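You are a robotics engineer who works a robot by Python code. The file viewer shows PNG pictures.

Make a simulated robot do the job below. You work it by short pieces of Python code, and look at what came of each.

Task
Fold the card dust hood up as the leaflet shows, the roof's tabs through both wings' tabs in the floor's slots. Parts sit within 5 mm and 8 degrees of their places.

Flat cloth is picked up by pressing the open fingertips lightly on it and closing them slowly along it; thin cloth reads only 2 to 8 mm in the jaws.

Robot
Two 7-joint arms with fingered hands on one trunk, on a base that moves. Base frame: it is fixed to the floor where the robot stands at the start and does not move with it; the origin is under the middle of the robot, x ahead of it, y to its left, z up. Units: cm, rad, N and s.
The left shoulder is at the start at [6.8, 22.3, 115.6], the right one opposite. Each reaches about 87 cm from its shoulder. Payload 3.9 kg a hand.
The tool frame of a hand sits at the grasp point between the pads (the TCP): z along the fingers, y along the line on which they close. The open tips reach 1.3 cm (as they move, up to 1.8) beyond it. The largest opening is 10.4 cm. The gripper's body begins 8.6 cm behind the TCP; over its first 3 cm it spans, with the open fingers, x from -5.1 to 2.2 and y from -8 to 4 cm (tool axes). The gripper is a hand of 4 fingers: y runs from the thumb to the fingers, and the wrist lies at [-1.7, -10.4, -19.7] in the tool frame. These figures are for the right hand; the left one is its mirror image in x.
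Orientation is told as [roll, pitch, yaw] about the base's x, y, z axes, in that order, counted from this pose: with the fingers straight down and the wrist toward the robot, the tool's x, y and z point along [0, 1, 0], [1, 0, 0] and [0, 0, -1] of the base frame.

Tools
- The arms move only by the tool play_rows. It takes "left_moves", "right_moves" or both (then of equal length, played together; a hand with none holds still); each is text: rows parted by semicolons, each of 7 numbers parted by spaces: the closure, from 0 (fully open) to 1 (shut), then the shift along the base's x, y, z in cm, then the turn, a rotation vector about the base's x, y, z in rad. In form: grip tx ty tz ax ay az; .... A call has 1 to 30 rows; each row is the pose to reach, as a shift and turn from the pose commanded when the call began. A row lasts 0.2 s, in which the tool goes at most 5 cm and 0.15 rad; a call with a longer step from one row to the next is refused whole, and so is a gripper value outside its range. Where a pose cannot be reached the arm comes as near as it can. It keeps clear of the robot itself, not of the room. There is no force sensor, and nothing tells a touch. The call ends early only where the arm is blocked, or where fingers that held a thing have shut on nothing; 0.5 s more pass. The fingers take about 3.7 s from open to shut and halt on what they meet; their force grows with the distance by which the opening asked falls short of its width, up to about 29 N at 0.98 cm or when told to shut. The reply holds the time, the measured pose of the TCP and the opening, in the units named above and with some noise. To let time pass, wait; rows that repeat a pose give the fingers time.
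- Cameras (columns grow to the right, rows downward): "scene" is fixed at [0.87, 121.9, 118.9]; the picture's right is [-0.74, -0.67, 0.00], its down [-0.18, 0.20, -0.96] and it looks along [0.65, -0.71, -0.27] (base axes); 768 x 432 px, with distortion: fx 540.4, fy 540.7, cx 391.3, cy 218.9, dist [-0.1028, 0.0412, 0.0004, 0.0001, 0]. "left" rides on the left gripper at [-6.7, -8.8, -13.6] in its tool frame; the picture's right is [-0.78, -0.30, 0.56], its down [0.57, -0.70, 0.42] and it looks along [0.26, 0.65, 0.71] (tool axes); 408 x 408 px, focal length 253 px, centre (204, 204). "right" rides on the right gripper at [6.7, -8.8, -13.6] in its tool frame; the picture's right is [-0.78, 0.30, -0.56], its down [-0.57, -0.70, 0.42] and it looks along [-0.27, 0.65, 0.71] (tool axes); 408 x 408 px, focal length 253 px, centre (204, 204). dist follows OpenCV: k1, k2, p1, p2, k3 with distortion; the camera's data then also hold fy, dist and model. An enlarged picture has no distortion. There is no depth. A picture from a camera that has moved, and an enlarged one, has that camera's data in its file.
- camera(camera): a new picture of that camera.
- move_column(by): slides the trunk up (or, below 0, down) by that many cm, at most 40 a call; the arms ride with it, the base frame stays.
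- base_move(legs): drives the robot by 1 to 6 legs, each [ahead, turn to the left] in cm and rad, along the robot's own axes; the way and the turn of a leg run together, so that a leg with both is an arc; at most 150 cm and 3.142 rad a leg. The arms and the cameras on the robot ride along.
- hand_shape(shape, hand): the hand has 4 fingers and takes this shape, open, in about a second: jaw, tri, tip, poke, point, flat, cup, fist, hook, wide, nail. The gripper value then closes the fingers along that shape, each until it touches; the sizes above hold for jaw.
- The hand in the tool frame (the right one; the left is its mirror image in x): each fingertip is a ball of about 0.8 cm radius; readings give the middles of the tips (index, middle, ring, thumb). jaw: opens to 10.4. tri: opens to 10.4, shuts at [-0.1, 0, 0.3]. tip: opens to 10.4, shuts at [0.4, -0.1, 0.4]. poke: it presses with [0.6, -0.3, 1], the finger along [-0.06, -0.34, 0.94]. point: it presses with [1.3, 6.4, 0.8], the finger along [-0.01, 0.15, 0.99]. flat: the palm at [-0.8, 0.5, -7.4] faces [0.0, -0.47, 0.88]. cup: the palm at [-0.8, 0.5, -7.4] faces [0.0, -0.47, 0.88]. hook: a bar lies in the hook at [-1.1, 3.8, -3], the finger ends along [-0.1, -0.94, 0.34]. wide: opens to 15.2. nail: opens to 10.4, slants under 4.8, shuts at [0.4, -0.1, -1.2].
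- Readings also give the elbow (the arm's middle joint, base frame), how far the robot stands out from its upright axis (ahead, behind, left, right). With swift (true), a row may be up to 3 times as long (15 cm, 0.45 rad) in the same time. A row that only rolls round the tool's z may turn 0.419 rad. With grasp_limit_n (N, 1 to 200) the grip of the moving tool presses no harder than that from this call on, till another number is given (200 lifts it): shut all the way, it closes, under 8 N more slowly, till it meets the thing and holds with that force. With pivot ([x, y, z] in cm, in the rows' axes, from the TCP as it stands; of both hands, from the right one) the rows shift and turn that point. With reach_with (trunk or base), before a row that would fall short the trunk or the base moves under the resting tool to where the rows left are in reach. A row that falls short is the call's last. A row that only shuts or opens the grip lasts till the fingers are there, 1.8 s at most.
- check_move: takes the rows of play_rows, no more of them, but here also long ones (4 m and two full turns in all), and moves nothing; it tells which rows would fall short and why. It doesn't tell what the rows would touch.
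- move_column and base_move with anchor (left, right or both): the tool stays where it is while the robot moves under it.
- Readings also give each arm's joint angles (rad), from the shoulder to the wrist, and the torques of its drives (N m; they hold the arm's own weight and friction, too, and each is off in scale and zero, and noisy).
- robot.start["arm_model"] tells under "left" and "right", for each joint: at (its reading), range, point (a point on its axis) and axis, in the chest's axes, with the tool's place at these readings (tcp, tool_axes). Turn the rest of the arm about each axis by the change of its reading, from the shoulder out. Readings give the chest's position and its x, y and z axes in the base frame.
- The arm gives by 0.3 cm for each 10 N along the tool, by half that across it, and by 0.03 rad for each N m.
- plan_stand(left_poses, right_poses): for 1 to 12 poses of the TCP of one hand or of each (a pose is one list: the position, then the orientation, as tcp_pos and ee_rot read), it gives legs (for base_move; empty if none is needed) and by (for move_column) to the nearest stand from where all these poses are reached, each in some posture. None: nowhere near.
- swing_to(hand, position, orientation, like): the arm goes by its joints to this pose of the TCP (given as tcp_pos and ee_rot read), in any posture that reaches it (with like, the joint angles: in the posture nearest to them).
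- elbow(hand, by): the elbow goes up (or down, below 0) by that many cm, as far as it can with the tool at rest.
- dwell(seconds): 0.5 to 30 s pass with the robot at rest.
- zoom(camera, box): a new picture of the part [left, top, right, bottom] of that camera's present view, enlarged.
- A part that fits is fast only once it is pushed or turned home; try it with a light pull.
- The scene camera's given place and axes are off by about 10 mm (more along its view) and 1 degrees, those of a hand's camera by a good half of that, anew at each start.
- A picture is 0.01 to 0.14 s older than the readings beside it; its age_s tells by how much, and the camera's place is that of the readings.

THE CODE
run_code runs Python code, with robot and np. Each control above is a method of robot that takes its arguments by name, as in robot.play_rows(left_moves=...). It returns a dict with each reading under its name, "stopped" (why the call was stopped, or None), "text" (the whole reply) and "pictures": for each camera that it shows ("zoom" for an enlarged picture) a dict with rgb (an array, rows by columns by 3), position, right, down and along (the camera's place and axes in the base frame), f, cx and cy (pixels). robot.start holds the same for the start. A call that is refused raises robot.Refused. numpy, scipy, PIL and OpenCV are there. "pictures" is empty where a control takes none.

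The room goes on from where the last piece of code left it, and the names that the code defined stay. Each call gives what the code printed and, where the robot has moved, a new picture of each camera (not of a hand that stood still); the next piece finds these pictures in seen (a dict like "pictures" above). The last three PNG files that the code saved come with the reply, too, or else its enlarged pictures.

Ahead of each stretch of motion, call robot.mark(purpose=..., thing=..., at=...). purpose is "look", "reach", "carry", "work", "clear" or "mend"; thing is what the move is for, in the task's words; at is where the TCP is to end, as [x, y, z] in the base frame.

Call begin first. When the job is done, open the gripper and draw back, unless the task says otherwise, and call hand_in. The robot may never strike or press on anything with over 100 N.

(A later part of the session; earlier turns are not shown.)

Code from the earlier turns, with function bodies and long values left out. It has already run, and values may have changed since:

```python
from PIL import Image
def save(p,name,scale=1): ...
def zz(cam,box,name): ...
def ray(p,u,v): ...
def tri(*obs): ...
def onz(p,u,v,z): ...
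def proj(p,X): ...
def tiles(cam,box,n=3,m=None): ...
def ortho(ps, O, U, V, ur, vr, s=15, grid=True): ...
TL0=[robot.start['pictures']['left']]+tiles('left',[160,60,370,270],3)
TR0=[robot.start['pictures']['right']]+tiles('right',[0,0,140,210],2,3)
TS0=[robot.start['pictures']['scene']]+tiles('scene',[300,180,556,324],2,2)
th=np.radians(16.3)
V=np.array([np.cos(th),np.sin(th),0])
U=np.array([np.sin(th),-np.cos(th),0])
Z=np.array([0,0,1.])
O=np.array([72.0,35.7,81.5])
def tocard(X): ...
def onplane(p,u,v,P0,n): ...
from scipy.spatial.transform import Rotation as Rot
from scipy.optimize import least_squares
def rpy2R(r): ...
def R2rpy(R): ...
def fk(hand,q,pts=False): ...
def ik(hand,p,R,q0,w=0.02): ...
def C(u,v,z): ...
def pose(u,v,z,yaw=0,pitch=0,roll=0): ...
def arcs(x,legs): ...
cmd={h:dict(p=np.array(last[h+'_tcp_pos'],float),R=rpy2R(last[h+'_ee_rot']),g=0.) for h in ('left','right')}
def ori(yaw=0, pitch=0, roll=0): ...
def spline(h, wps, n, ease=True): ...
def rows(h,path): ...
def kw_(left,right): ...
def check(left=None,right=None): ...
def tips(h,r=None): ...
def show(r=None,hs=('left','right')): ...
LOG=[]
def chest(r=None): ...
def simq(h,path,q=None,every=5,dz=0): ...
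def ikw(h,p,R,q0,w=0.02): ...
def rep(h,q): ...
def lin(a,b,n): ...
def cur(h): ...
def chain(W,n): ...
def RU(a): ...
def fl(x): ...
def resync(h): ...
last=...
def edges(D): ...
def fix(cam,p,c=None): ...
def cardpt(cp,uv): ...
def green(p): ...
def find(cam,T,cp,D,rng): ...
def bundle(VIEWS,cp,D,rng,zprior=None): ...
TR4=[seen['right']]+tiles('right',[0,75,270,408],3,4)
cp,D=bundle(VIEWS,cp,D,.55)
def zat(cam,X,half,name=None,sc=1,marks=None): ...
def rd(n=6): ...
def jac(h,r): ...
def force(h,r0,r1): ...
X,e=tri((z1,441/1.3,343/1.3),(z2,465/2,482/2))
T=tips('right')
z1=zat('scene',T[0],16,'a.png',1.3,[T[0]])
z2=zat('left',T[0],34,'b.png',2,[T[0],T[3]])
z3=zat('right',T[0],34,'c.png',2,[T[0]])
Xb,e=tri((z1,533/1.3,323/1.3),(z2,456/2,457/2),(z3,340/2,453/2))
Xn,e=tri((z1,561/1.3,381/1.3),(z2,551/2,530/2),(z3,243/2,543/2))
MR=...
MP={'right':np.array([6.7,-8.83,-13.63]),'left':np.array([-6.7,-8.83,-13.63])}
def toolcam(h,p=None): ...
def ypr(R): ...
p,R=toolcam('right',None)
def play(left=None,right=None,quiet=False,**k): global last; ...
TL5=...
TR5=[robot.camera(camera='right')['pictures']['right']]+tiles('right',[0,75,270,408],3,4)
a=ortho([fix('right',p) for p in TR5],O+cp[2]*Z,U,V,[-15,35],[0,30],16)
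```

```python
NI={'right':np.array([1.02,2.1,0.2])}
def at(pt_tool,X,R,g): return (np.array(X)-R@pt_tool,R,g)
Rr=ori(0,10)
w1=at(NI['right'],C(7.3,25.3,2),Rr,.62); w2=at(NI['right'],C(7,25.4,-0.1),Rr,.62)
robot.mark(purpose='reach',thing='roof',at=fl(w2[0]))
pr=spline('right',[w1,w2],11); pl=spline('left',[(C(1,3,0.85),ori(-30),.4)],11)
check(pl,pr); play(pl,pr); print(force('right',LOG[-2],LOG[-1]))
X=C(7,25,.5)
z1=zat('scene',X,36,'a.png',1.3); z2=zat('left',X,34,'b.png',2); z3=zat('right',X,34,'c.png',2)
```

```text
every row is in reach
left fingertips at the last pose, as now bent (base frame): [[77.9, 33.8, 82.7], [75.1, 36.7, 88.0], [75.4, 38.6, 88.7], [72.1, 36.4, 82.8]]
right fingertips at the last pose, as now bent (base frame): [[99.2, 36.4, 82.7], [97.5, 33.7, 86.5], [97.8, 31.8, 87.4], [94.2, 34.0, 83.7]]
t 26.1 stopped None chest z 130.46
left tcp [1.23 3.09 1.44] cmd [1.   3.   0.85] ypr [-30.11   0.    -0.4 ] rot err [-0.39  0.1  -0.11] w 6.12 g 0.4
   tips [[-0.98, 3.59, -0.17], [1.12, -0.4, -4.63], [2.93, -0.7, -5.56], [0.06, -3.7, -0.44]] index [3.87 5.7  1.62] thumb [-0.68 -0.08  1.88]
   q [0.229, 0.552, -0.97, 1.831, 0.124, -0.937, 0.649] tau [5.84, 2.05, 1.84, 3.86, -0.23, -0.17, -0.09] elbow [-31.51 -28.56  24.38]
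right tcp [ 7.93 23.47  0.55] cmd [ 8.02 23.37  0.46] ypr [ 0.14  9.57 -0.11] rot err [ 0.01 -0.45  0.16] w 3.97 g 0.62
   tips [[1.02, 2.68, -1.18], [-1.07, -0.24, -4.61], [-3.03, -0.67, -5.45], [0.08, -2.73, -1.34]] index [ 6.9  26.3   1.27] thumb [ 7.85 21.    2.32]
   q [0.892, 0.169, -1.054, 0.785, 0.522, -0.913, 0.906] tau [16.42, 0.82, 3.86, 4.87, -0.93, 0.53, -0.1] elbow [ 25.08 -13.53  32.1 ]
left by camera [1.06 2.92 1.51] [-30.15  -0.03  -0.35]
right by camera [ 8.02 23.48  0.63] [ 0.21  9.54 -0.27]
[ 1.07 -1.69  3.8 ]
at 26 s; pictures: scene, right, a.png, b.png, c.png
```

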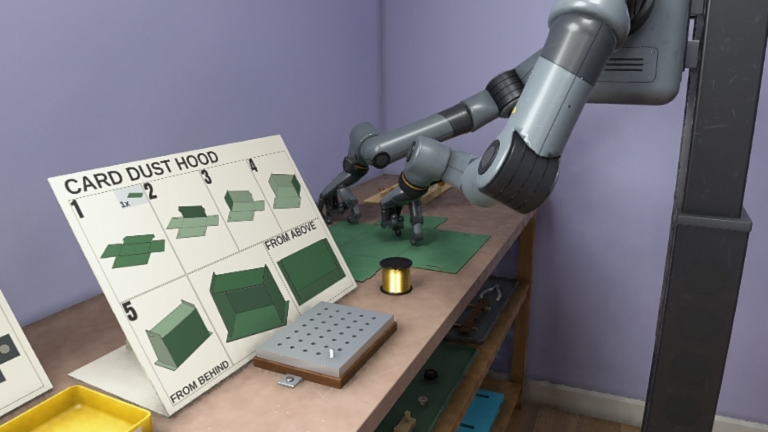

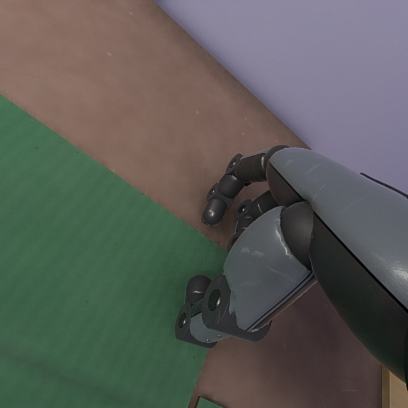

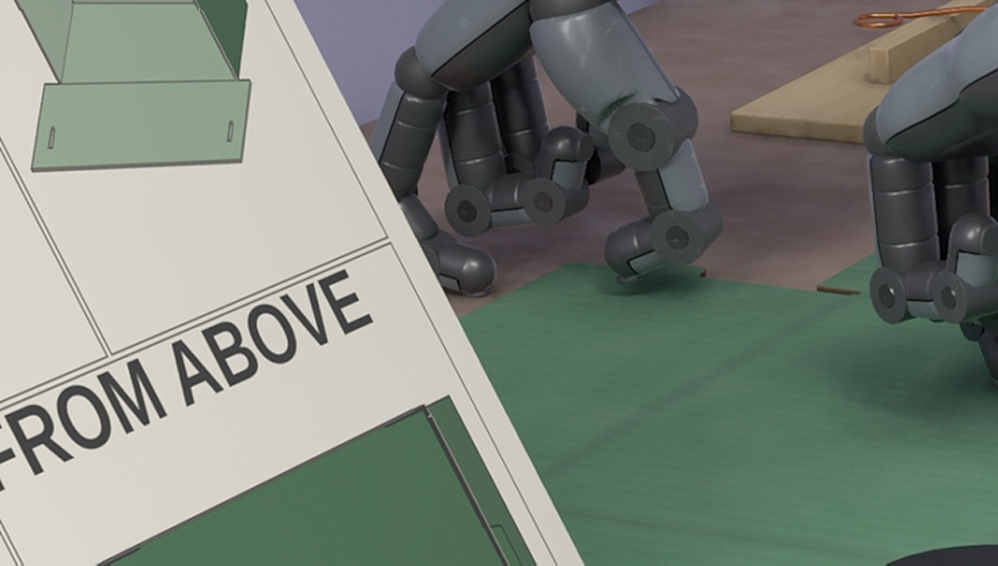

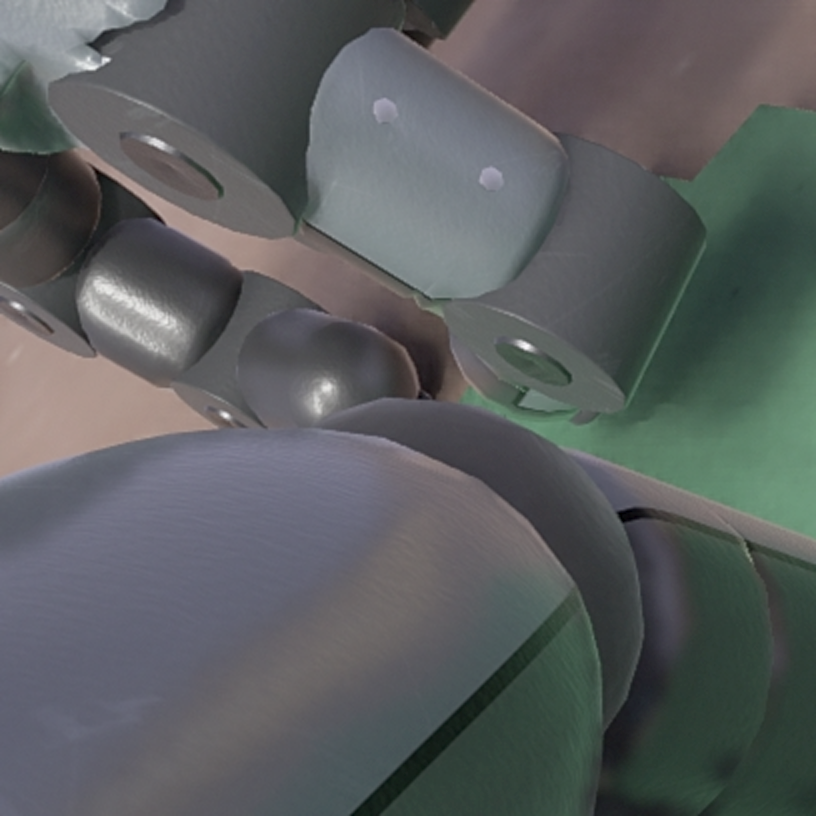

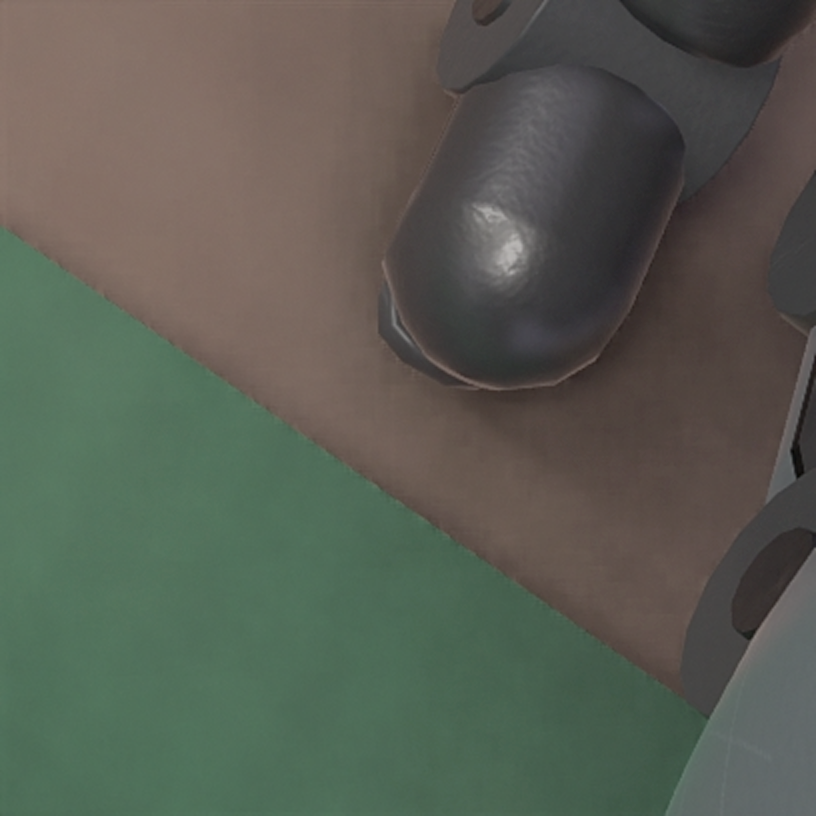

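```python
w1=at(NI['right'],C(7,25.1,-0.28),Rr,.62); w2=at(NI['right'],C(7,24.1,-0.28),Rr,.62)
robot.mark(purpose='work',thing='roof',at=fl(w2[0]))
play(None,spline('right',[w1,w2],7)); print(force('right',LOG[-2],LOG[-1]))
X=C(7,24.5,.5)
z1=zat('scene',X,36,'a.png',1.3); z3=zat('right',X,34,'c.png',2)
```

```text
t 27.7 stopped None chest z 130.49
left tcp [1.11 2.99 1.45] cmd [1.   3.   0.85] ypr [-29.99   0.    -0.4 ] rot err [-0.39  0.09  0.01] w 6.17 g 0.4
   tips [[-0.98, 3.59, -0.17], [1.12, -0.4, -4.63], [2.93, -0.7, -5.56], [0.06, -3.7, -0.44]] index [3.76 5.61 1.63] thumb [-0.79 -0.19  1.89]
   q [0.229, 0.552, -0.972, 1.829, 0.124, -0.937, 0.651] tau [6.23, 1.45, 1.98, 3.55, -0.32, -0.14, -0.1] elbow [-31.51 -28.56  24.38]
right tcp [ 7.84 22.31  0.58] cmd [ 8.02 22.07  0.28] ypr [ 0.37  9.05 -0.17] rot err [ 0.11 -0.96  0.4 ] w 3.94 g 0.62
   tips [[1.02, 2.67, -1.1], [-1.07, -0.24, -4.61], [-3.03, -0.67, -5.45], [0.08, -2.73, -1.34]] index [ 6.79 25.11  1.24] thumb [ 7.77 19.82  2.33]
   q [0.857, 0.222, -1.079, 0.894, 0.497, -0.937, 0.958] tau [13.11, 1.56, 3.7, 3.41, -0.31, -0.49, -0.23] elbow [ 26.7  -13.77  31.67]
left by camera [1.04 2.97 1.55] [-30.04  -0.07  -0.39]
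right by camera [ 7.89 22.45  0.61] [ 0.28  9.02 -0.03]
[-2.35  4.48  1.64]
at 28 s; pictures: scene, right, a.png, c.png
```

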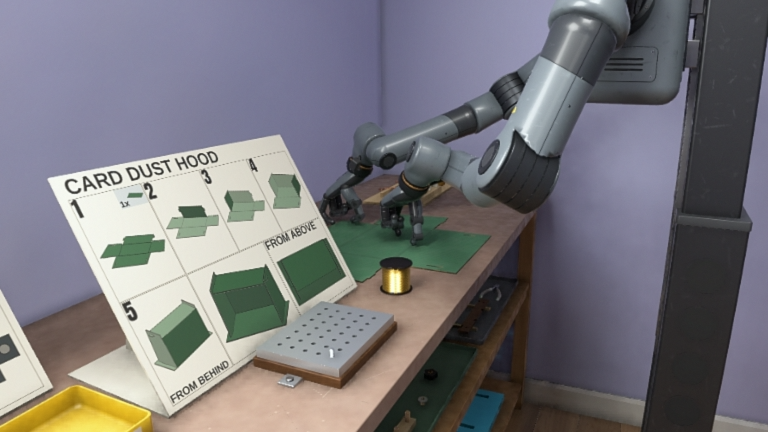

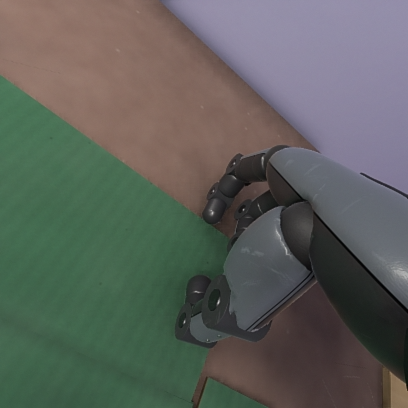

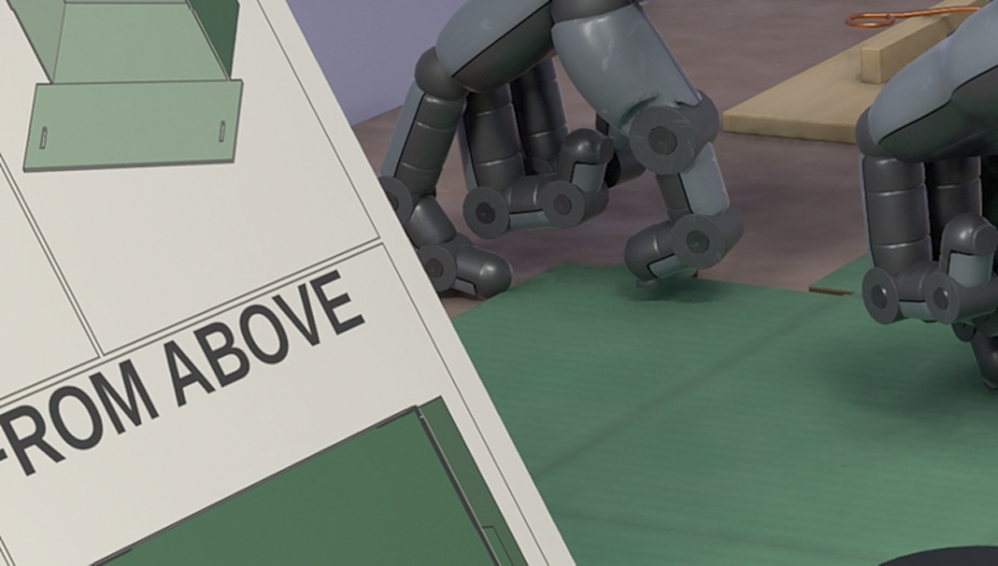

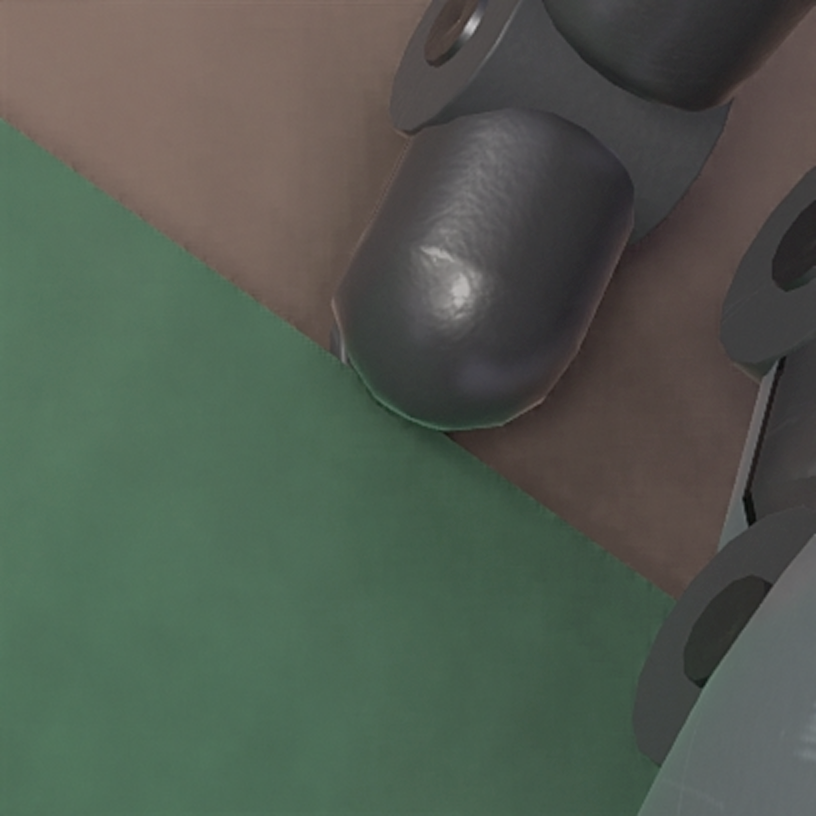

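```python
HV=14.38; HZ=0.16
def roofpt(u,r,a): a=np.radians(a); return C(u,HV+r*np.cos(a),HZ+r*np.sin(a))
pr=[at(NI['right'],roofpt(7,9.7,a),Rr,.62) for a in (-1.5,0,2,4.5,7.5,11,15,19,22.5,25)]
robot.mark(purpose='work',thing='roof',at=fl(pr[-1][0]))
play(None,pr); print(force('right',LOG[-3],LOG[-1]))
X=C(7,22,3)
z1=zat('scene',X,36,'a.png',1.3); z3=zat('right',roofpt(7,10,25),34,'c.png',2)
```

```text
t 30.1 stopped None chest z 130.49
left tcp [1.14 3.01 1.35] cmd [1.   3.   0.85] ypr [-30.22   0.    -0.4 ] rot err [-0.39  0.1  -0.22] w 6.17 g 0.4
   tips [[-0.98, 3.59, -0.17], [1.12, -0.4, -4.63], [2.93, -0.7, -5.56], [0.06, -3.7, -0.44]] index [3.79 5.62 1.53] thumb [-0.78 -0.15  1.79]
   q [0.229, 0.552, -0.972, 1.831, 0.126, -0.937, 0.649] tau [6.64, 2.62, 2.64, 3.66, -0.45, -0.28, -0.1] elbow [-31.51 -28.56  24.38]
right tcp [ 8.1  21.23  4.77] cmd [ 8.02 21.14  4.82] ypr [ 0.2   9.63 -0.17] rot err [-0.06 -0.41  0.23] w 3.94 g 0.62
   tips [[0.98, 2.55, -1.22], [-1.07, -0.24, -4.61], [-3.03, -0.67, -5.45], [0.08, -2.73, -1.34]] index [ 7.11 23.94  5.54] thumb [ 8.03 18.76  6.55]
   q [0.829, 0.318, -1.026, 1.129, 0.487, -1.094, 0.972] tau [17.52, 0.97, 6.55, 5.14, -0.93, 0.39, -0.16] elbow [ 29.65 -14.32  31.34]
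left by camera [1.09 2.93 1.57] [-30.13  -0.02  -0.42]
right by camera [ 8.16 21.31  4.93] [ 0.19  9.58 -0.31]
[-0.84  2.11 -4.42]
at 30 s; pictures: scene, right, a.png, c.png
```

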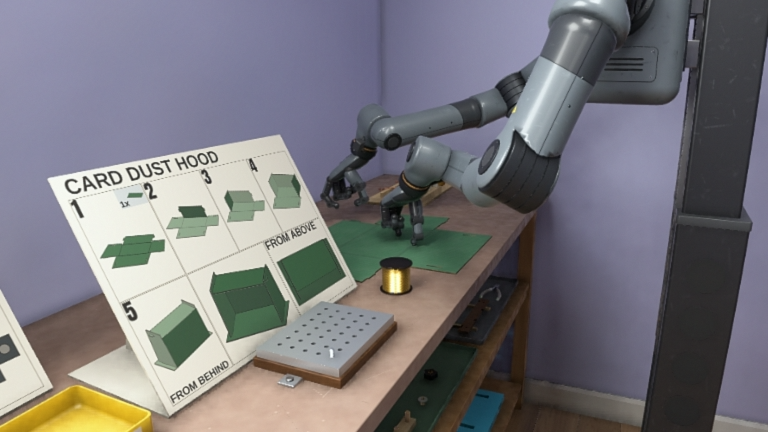

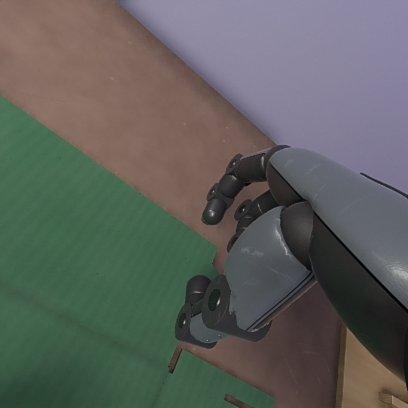

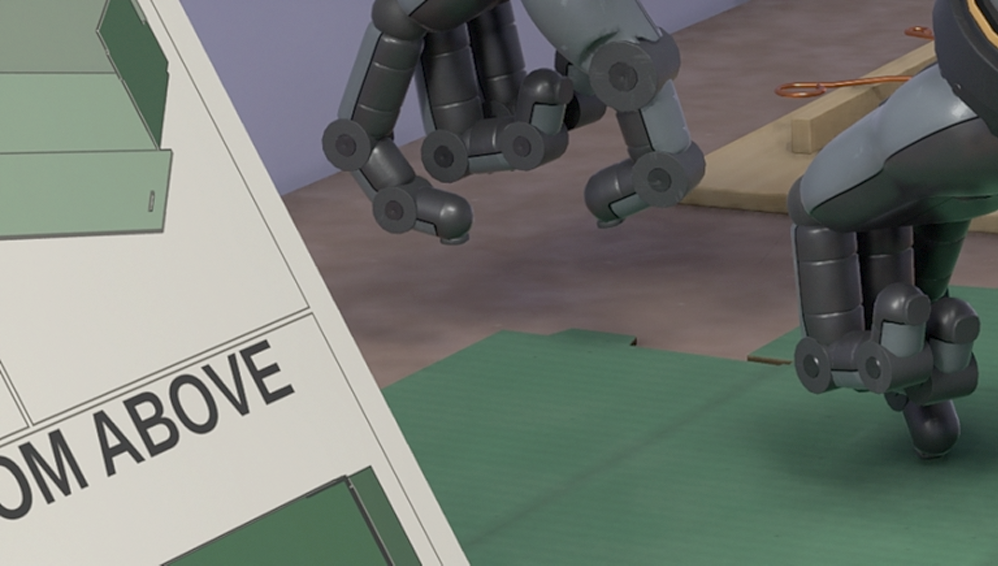

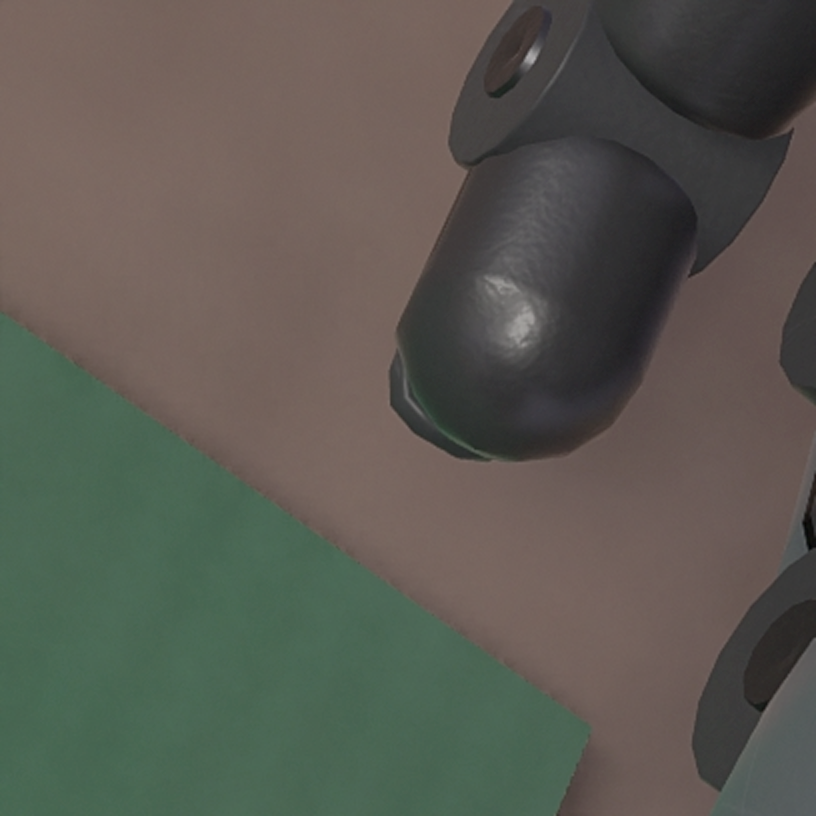

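```python
def edge_res(cam,T,cp,D,rng=.55):
    E=edges(D); out={}
    for p,k,q in find(cam,T,cp,D,rng):
        X=onz(fix(cam,p),q[0],q[1],O[2]+cp[2]); a=cardpt(cp,E[k,0]); b=cardpt(cp,E[k,1]); t=(b-a)/np.linalg.norm(b-a)
        out.setdefault(k,[]).append(-np.cross(t,X-a)[2])
    return {k:round(float(np.median(v)),3) for k,v in sorted(out.items())}
TS=tiles('scene',[300,180,556,324],2,2)
print(edge_res('scene',TS0[1:],cp,D)); print(edge_res('scene',TS,cp,D))
for r in LOG[-3:]:
    print(r['pictures'].keys())
    if 'right' in r['pictures']: print(edge_res('right',[r['pictures']['right']],cp,D))
z=zat('scene',cardpt(cp,[-12.8,-14]),12,'a.png',1.3); print(1.3*z['f']/((cardpt(cp,[-12.8,-14])-z['position'])@z['along']))
z1=zat('scene',tips('right')[0],14,'b.png',1.3)
z2=zat('left',tips('right')[0]-2*V,34,'c.png',2)
```

```text
{0: -0.013, 1: 0.012, 2: 0.011, 3: -0.014, 4: -0.022, 5: -0.004, 6: 0.018, 7: 0.027, 8: 0.012, 10: -0.011}
{0: 0.202, 1: -0.168, 2: 0.081, 3: -0.054, 4: 0.303, 5: 0.106, 6: 0.159, 7: -0.103, 8: -0.278, 10: 0.264}
dict_keys([])
dict_keys([])
dict_keys([])
102.27976783332244
at 30 s; pictures: a.png, b.png, c.png
```

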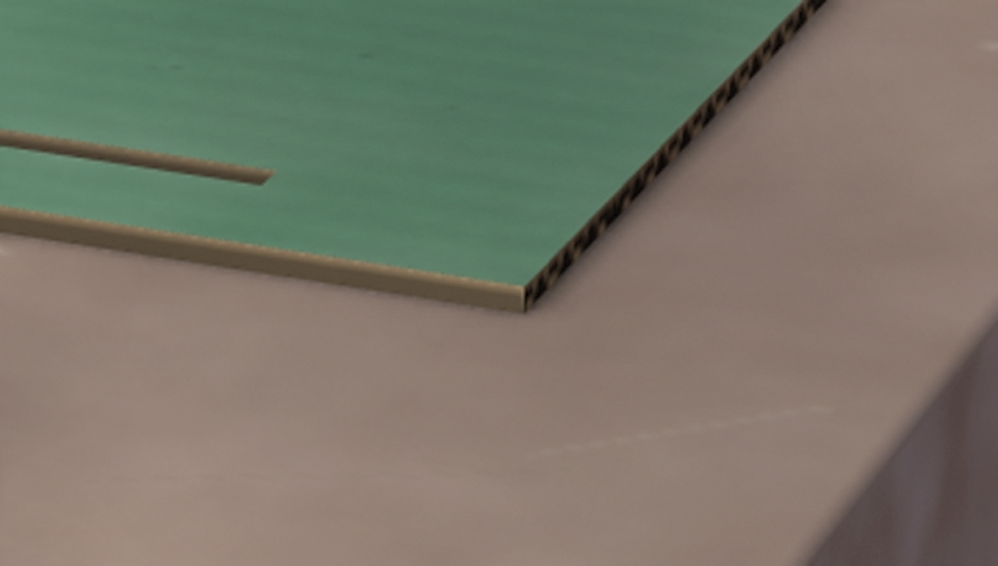

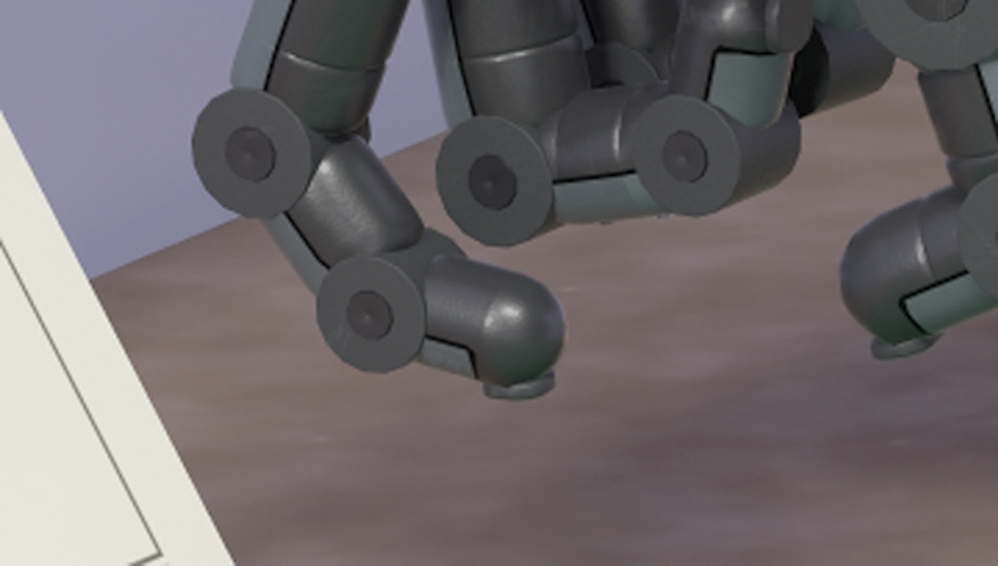

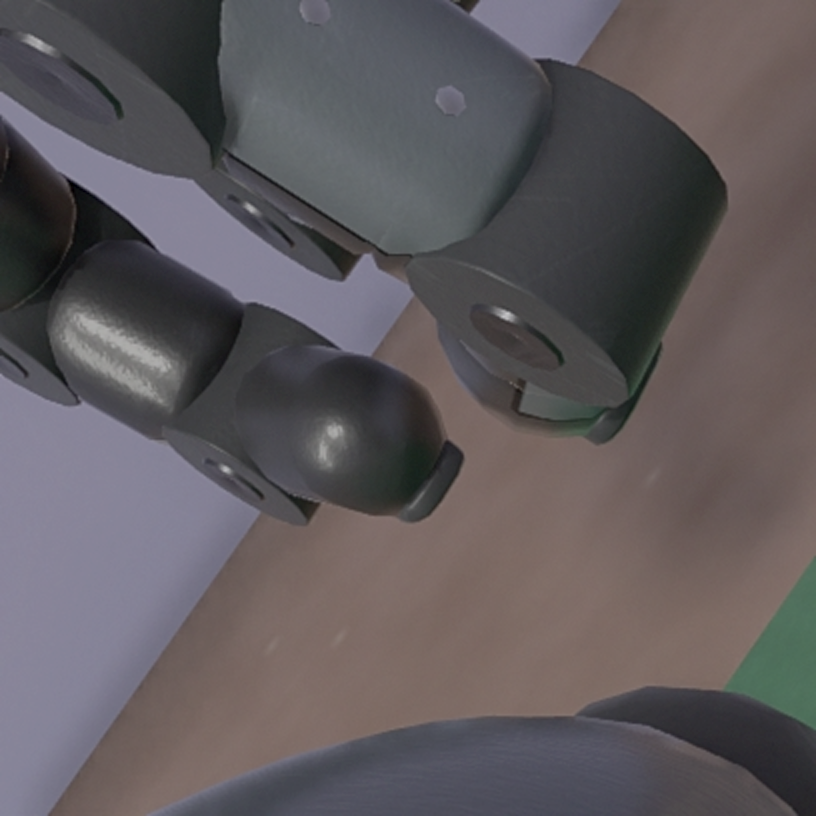

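```python
a=ortho([fix('left',p) for p in TL0],O+.01*Z,U,V,[-32,30],[-24,2],16,grid=2); b=ortho([fix('right',p) for p in TR0],O+.01*Z,U,V,[-22,40],[-24,16],16,grid=2)
Image.fromarray(a).save('a.png'); Image.fromarray(b).save('b.png')
def fitflat(views,cp0,rng=.55):
    ob=[]
    for cam,T in views:
        for p,k,q in find(cam,T,cp0,D,rng): ob.append((k,onz(fix(cam,p),q[0],q[1],O[2]+cp0[2])))
    K=np.array([o[0] for o in ob]); X=np.array([o[1] for o in ob]); E=edges(D)
    def f(x):
        c=np.array([x[0],x[1],cp0[2],x[2]]); a=cardpt(c,E[K,0]);b=cardpt(c,E[K,1]);t=(b-a)/np.linalg.norm(b-a,axis=1)[:,None]
        return np.cross(t,X-a)[:,2]
    s=least_squares(f,cp0[[0,1,3]],loss='cauchy',f_scale=.04); print(len(K),np.median(abs(s.fun)),s.x[:2],np.degrees(s.x[2]))
    return np.array([s.x[0],s.x[1],cp0[2],s.x[2]])
cp0=cp.copy(); cp1=fitflat([('scene',TS)],cp)
W=[cur('left')]+[(p,R,0.15) for p,R in [(C(0,0,4),ori(-40)),(C(-4,-12,2),ori(-90)),(C(2,-15,1.3),ori(-90)),(C(2,-21.5,1),ori(-90))]]
simq('left',chain(W,6),every=6); check(chain(W,6))
```

```text
101 0.011738933507341565 [0.15 0.22] 0.16168830661094702
left 5 [ 0.22  0.71 -0.99  2.01  0.26 -0.93  0.52] err 0.00 elbow [-35.   -28.85  26.45] wrist [-8.   -6.93 23.66]
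left 11 [ 0.45  1.12 -1.31  2.22  0.98 -0.62 -0.42] err 0.00 elbow [-42.39 -25.76  36.49] wrist [-14.45 -10.32  21.66]
left 17 [ 0.38  0.93 -1.33  2.2   0.72 -0.72 -0.25] err 0.00 elbow [-39.31 -26.27  31.59] wrist [ -8.45 -13.32  20.96]
left 23 [ 0.21  0.95 -1.37  2.29  0.47 -0.74 -0.17] err 0.00 elbow [-40.17 -30.84  30.55] wrist [ -8.45 -19.82  20.66]
every row is in reach
left fingertips at the last pose, as now bent (base frame): [[52.0, 23.9, 82.8], [52.9, 28.4, 87.3], [54.6, 29.2, 88.1], [50.9, 31.2, 83.0]]
at 30 s; pictures: scene, a.png, b.png
```

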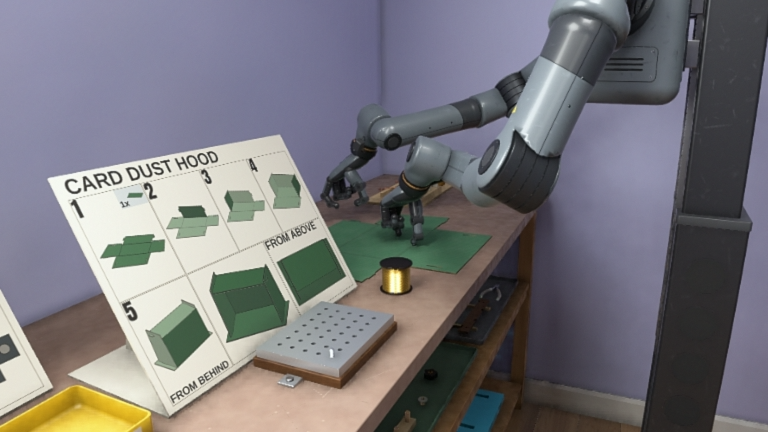

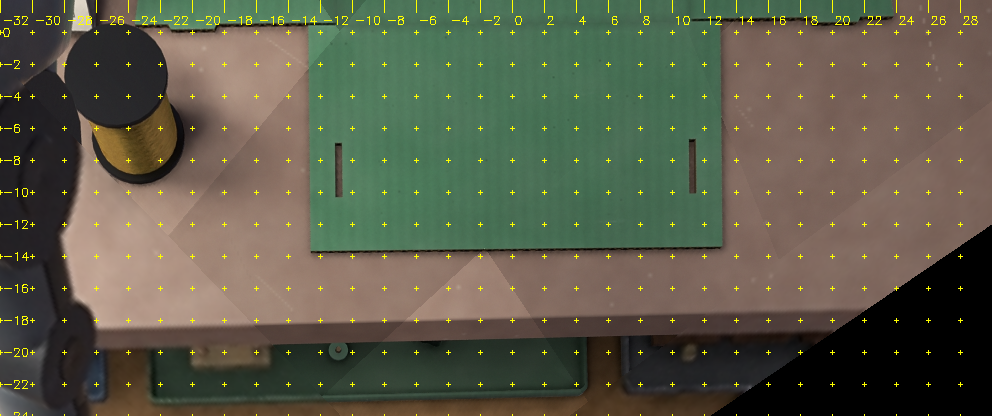

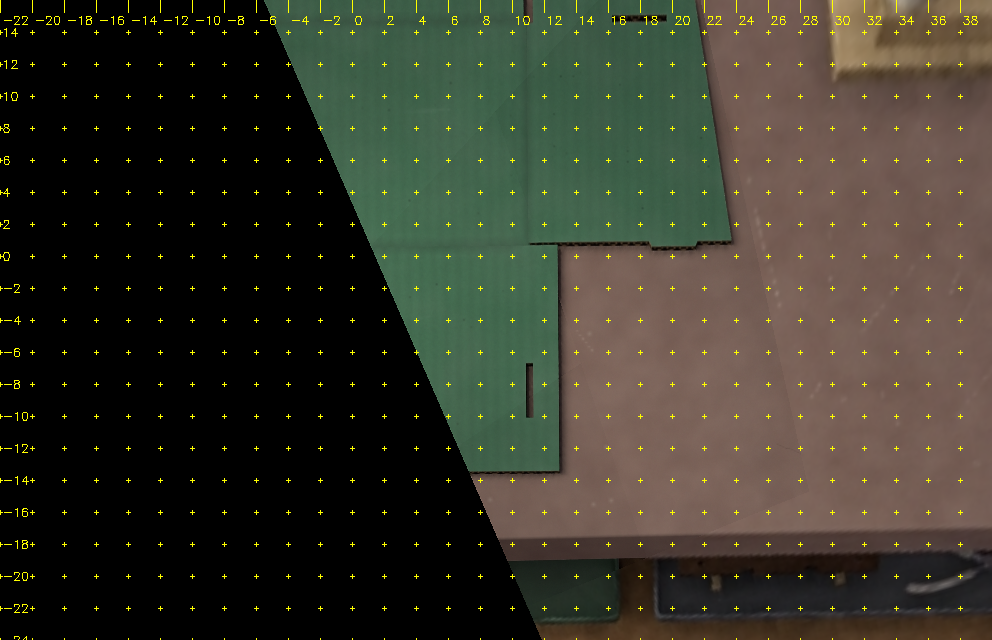

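```python
RL=ori(-83,-0.8)
robot.mark(purpose='reach',thing='floor',at=fl(C(-1,-11.7,1.55)))
pl=spline('left',[(C(1,2,3.8),ori(-33),.3),(C(-0.5,-8,4.5),ori(-72),0),(C(-1,-11.7,2.8),RL,0)],16)
pl+=lin(pl[-1],(C(-1,-11.7,1.55),RL,0),4)
check(pl); play(pl)
T=tips('left')
z1=zat('scene',(T[0]+T[3])/2,30,'a.png',1.3,[T[0],T[3]])
```

```text
every row is in reach
left fingertips at the last pose, as now bent (base frame): [[61.0, 29.6, 83.4], [61.3, 34.2, 87.8], [63.0, 35.2, 88.7], [59.0, 36.7, 83.5]]
t 34.5 stopped None chest z 130.4
left tcp [ -0.97 -11.78   1.74] cmd [ -1.   -11.7    1.55] ypr [-82.76  -0.97  -0.17] rot err [-0.23  0.09  0.23] w 10.17 g 0.0
   tips [[-1.25, 5.51, 0.4], [1.05, -0.4, -4.61], [3.07, -0.74, -5.51], [0.0, -5.96, 0.09]] index [  4.66 -12.33   1.44] thumb [ -6.88 -12.53   1.55]
   q [0.365, 1.012, -1.265, 2.194, 0.759, -0.654, -0.199] tau [8.27, 3.58, 3.87, 4.92, -0.6, 0.55, -0.08] elbow [-41.06 -26.98  33.1 ]
right tcp [ 8.08 21.22  4.77] cmd [ 8.02 21.14  4.82] ypr [ 0.2   9.63 -0.17] rot err [-0.06 -0.41  0.23] w 3.94 g 0.62
   tips [[0.98, 2.55, -1.22], [-1.07, -0.24, -4.61], [-3.03, -0.67, -5.45], [0.08, -2.73, -1.34]] index [ 7.09 23.94  5.54] thumb [ 8.01 18.76  6.55]
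   q [0.829, 0.321, -1.025, 1.136, 0.487, -1.098, 0.972] tau [16.65, 1.09, 6.16, 5.41, -0.94, 0.49, -0.11] elbow [ 29.74 -14.23  31.32]
left by camera [ -0.96 -11.81   1.85] [-82.94  -0.96  -0.2 ]
right by camera [ 8.14 21.31  4.93] [ 0.21  9.62 -0.34]
at 34 s; pictures: scene, left, a.png
```

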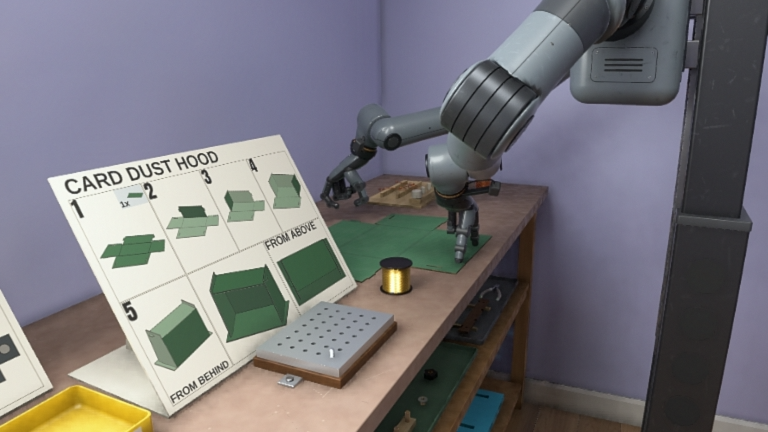

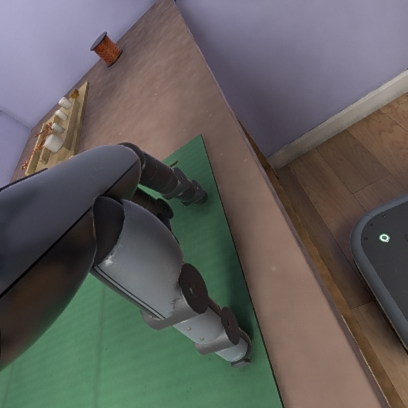

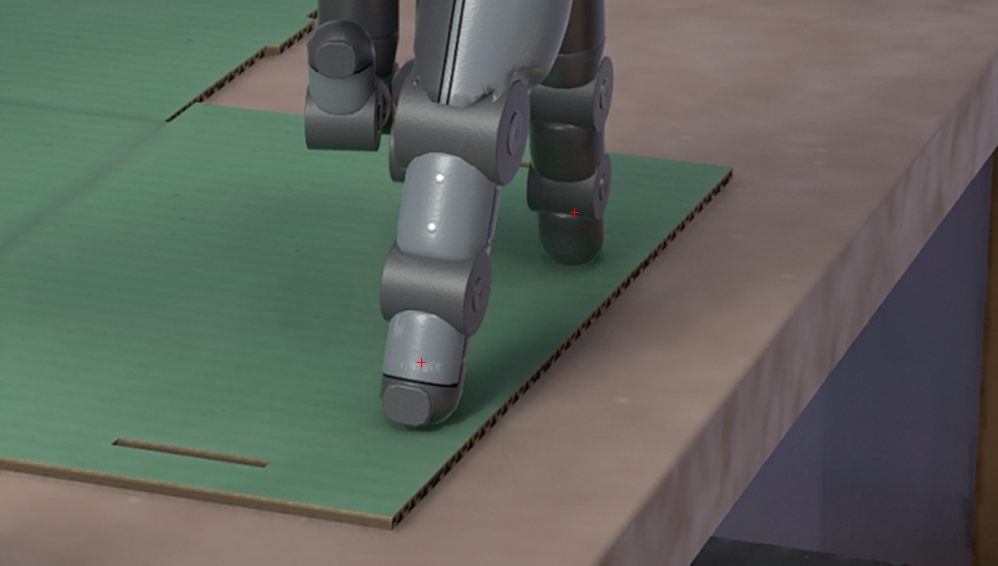

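```python
robot.mark(purpose='carry',thing='card dust hood',at=fl(C(4.5,-14.7,1.42)))
pl=[(C(-1,-11.7,1.42),RL,0)]; pl+=[(C(-1+5.5*s,-11.7-3*s*s,1.42),RL,0) for s in (.05,.14,.26,.4,.54,.68,.8,.9,.97,1)]
play(pl)
TS=tiles('scene',[300,180,556,324],2,2)
a=ortho([fix('scene',p) for p in TS],O+cp[2]*Z,U,V,[-25,35],[-22,27],14); Image.fromarray(a).save('a.png')
```

```text
t 37.0 stopped None chest z 130.53
left tcp [  4.56 -14.75   1.56] cmd [  4.5  -14.7    1.42] ypr [-82.88  -0.69  -0.11] rot err [0.06 0.15 0.12] w 9.53 g 0.0
   tips [[-1.15, 5.79, 0.24], [1.05, -0.4, -4.61], [3.07, -0.74, -5.51], [0.0, -5.96, 0.09]] index [ 10.45 -15.18   1.39] thumb [ -1.35 -15.49   1.4 ]
   q [0.307, 0.84, -1.295, 2.176, 0.546, -0.768, -0.073] tau [5.45, 2.31, 1.66, 5.61, -0.15, 0.29, 0.08] elbow [-37.8  -27.61  28.92]
right tcp [ 8.09 21.22  4.76] cmd [ 8.02 21.14  4.82] ypr [ 0.2   9.63 -0.17] rot err [-0.06 -0.41  0.23] w 3.94 g 0.62
   tips [[0.98, 2.55, -1.22], [-1.07, -0.24, -4.61], [-3.03, -0.67, -5.45], [0.08, -2.73, -1.34]] index [ 7.1  23.94  5.53] thumb [ 8.02 18.75  6.54]
   q [0.829, 0.321, -1.025, 1.136, 0.487, -1.098, 0.972] tau [17.11, 1.53, 5.76, 5.1, -1.06, 0.47, -0.12] elbow [ 29.74 -14.23  31.32]
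left by camera [  4.54 -14.67   1.73] [-82.9   -0.66   0.04]
right by camera [ 8.14 21.31  4.91] [ 0.2   9.63 -0.33]
at 37 s; pictures: scene, left, a.png
```

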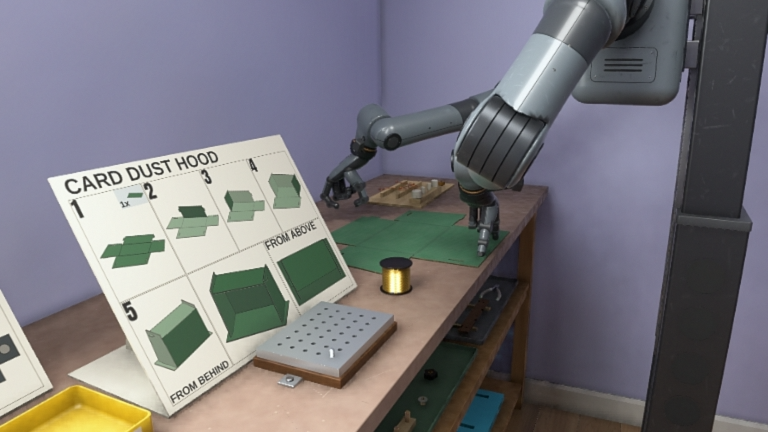

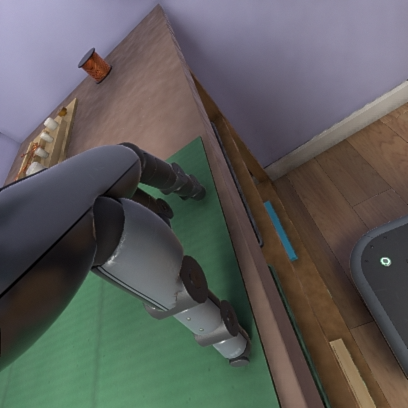

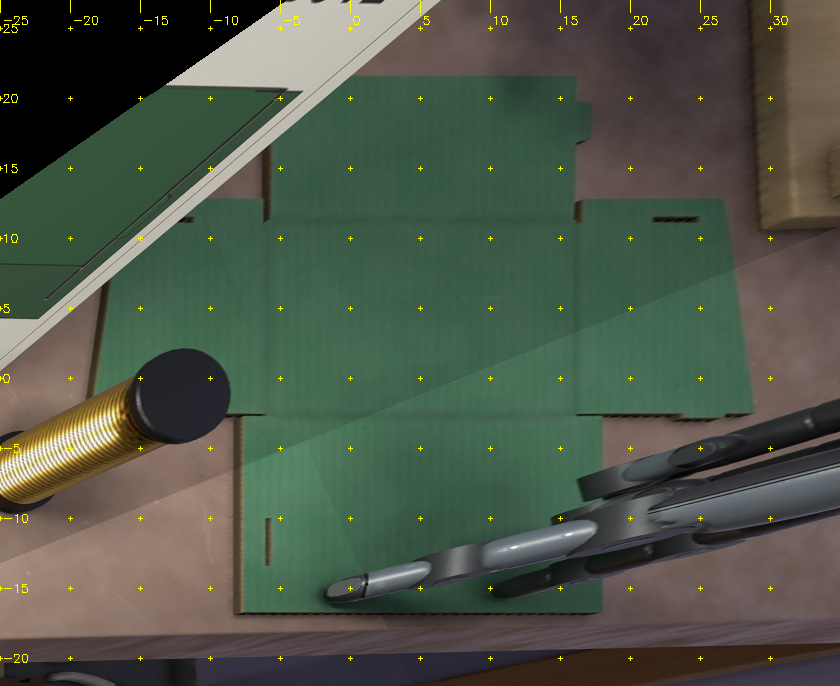

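```python
robot.mark(purpose='work',thing='floor',at=fl(C(5.2,-21.7,1.25)))
pl=[(C(4.5+.7*min(1,2*s),-14.7-7*s,1.42-.17*s**3),RL,0) for s in (.04,.11,.2,.31,.43,.55,.67,.78,.87,.94,.98,1)]
check(pl); play(pl)
z1=zz('scene',[320,190,540,314],'a.png')
```

```text
every row is in reach
left fingertips at the last pose, as now bent (base frame): [[53.8, 18.7, 82.6], [53.5, 25.4, 87.4], [55.1, 26.4, 88.2], [50.3, 30.0, 82.6]]
t 40.2 stopped None chest z 130.53
left tcp [  5.29 -21.67   1.24] cmd [  5.2  -21.7    1.25] ypr [-82.76  -0.86  -0.29] rot err [-0.17  0.24  0.23] w 9.59 g 0.0
   tips [[-1.12, 5.78, 0.29], [1.05, -0.4, -4.61], [3.07, -0.74, -5.51], [-0.04, -5.98, 0.05]] index [ 11.17 -22.05   1.04] thumb [ -0.63 -22.46   1.1 ]
   q [0.131, 0.831, -1.358, 2.253, 0.291, -0.796, -0.005] tau [4.65, 1.77, 2.81, 7.98, -0.95, 0.7, 0.06] elbow [-37.63 -32.43  27.36]
right tcp [ 8.09 21.23  4.76] cmd [ 8.02 21.14  4.82] ypr [ 0.2   9.63 -0.17] rot err [-0.06 -0.41  0.23] w 3.94 g 0.62
   tips [[0.98, 2.55, -1.22], [-1.07, -0.24, -4.61], [-3.03, -0.67, -5.45], [0.08, -2.73, -1.34]] index [ 7.1  23.95  5.53] thumb [ 8.02 18.76  6.54]
   q [0.829, 0.321, -1.025, 1.138, 0.487, -1.1, 0.972] tau [16.78, 1.87, 6.01, 5.96, -1.04, 0.44, -0.08] elbow [ 29.74 -14.23  31.32]
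left by camera [  5.17 -21.78   1.37] [-82.88  -0.8   -0.26]
right by camera [ 8.16 21.31  4.92] [ 0.21  9.63 -0.31]
at 40 s; pictures: scene, left, a.png
```

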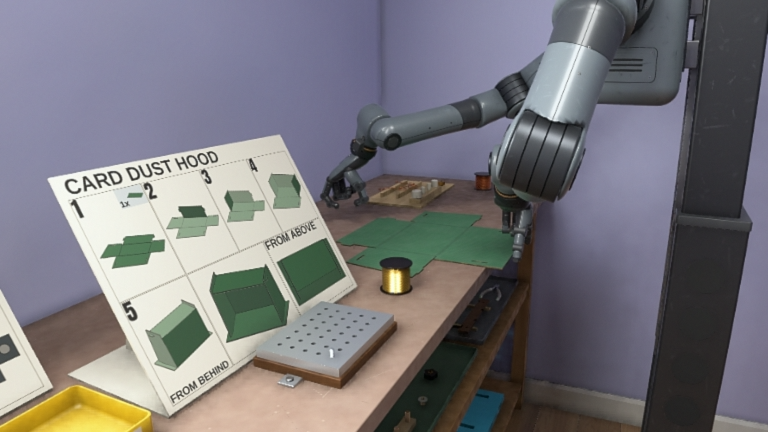

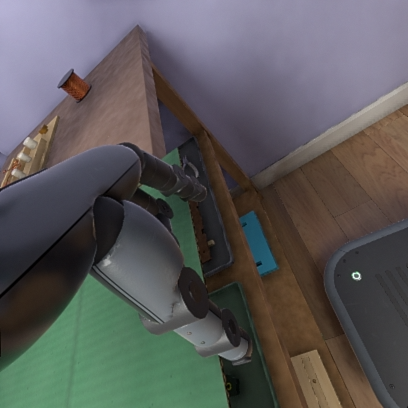

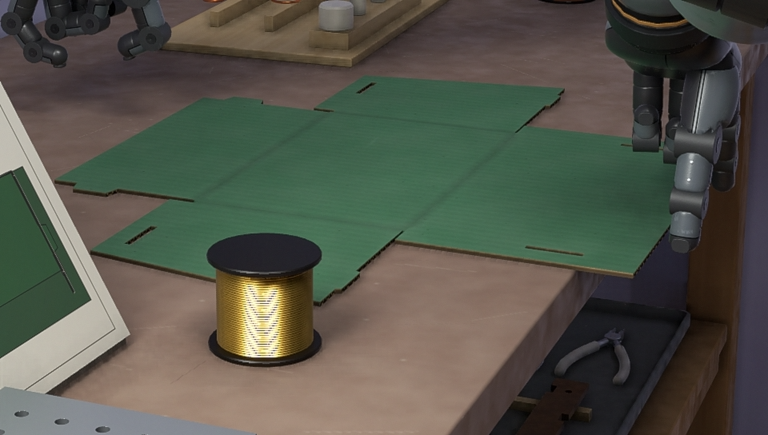

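```python
a0=cp0[3]; U0=U*np.cos(a0)+V*np.sin(a0); V0=V*np.cos(a0)-U*np.sin(a0); O0=cardpt(cp0,[0,0])
a=ortho([fix('right',p) for p in TR4],O0,U0,V0,[8,23],[11,25],60,grid=1); Image.fromarray(a).save('a.png')
a=ortho([fix('right',p) for p in TR0],O0,U0,V0,[8,25],[-13,2],55,grid=1); Image.fromarray(a).save('b.png')
T=tips('left')
z1=zat('scene',(T[0]+T[3])/2+4*V,30,'c.png',1.3)
```

```text
at 43 s; pictures: a.png, b.png, c.png
```

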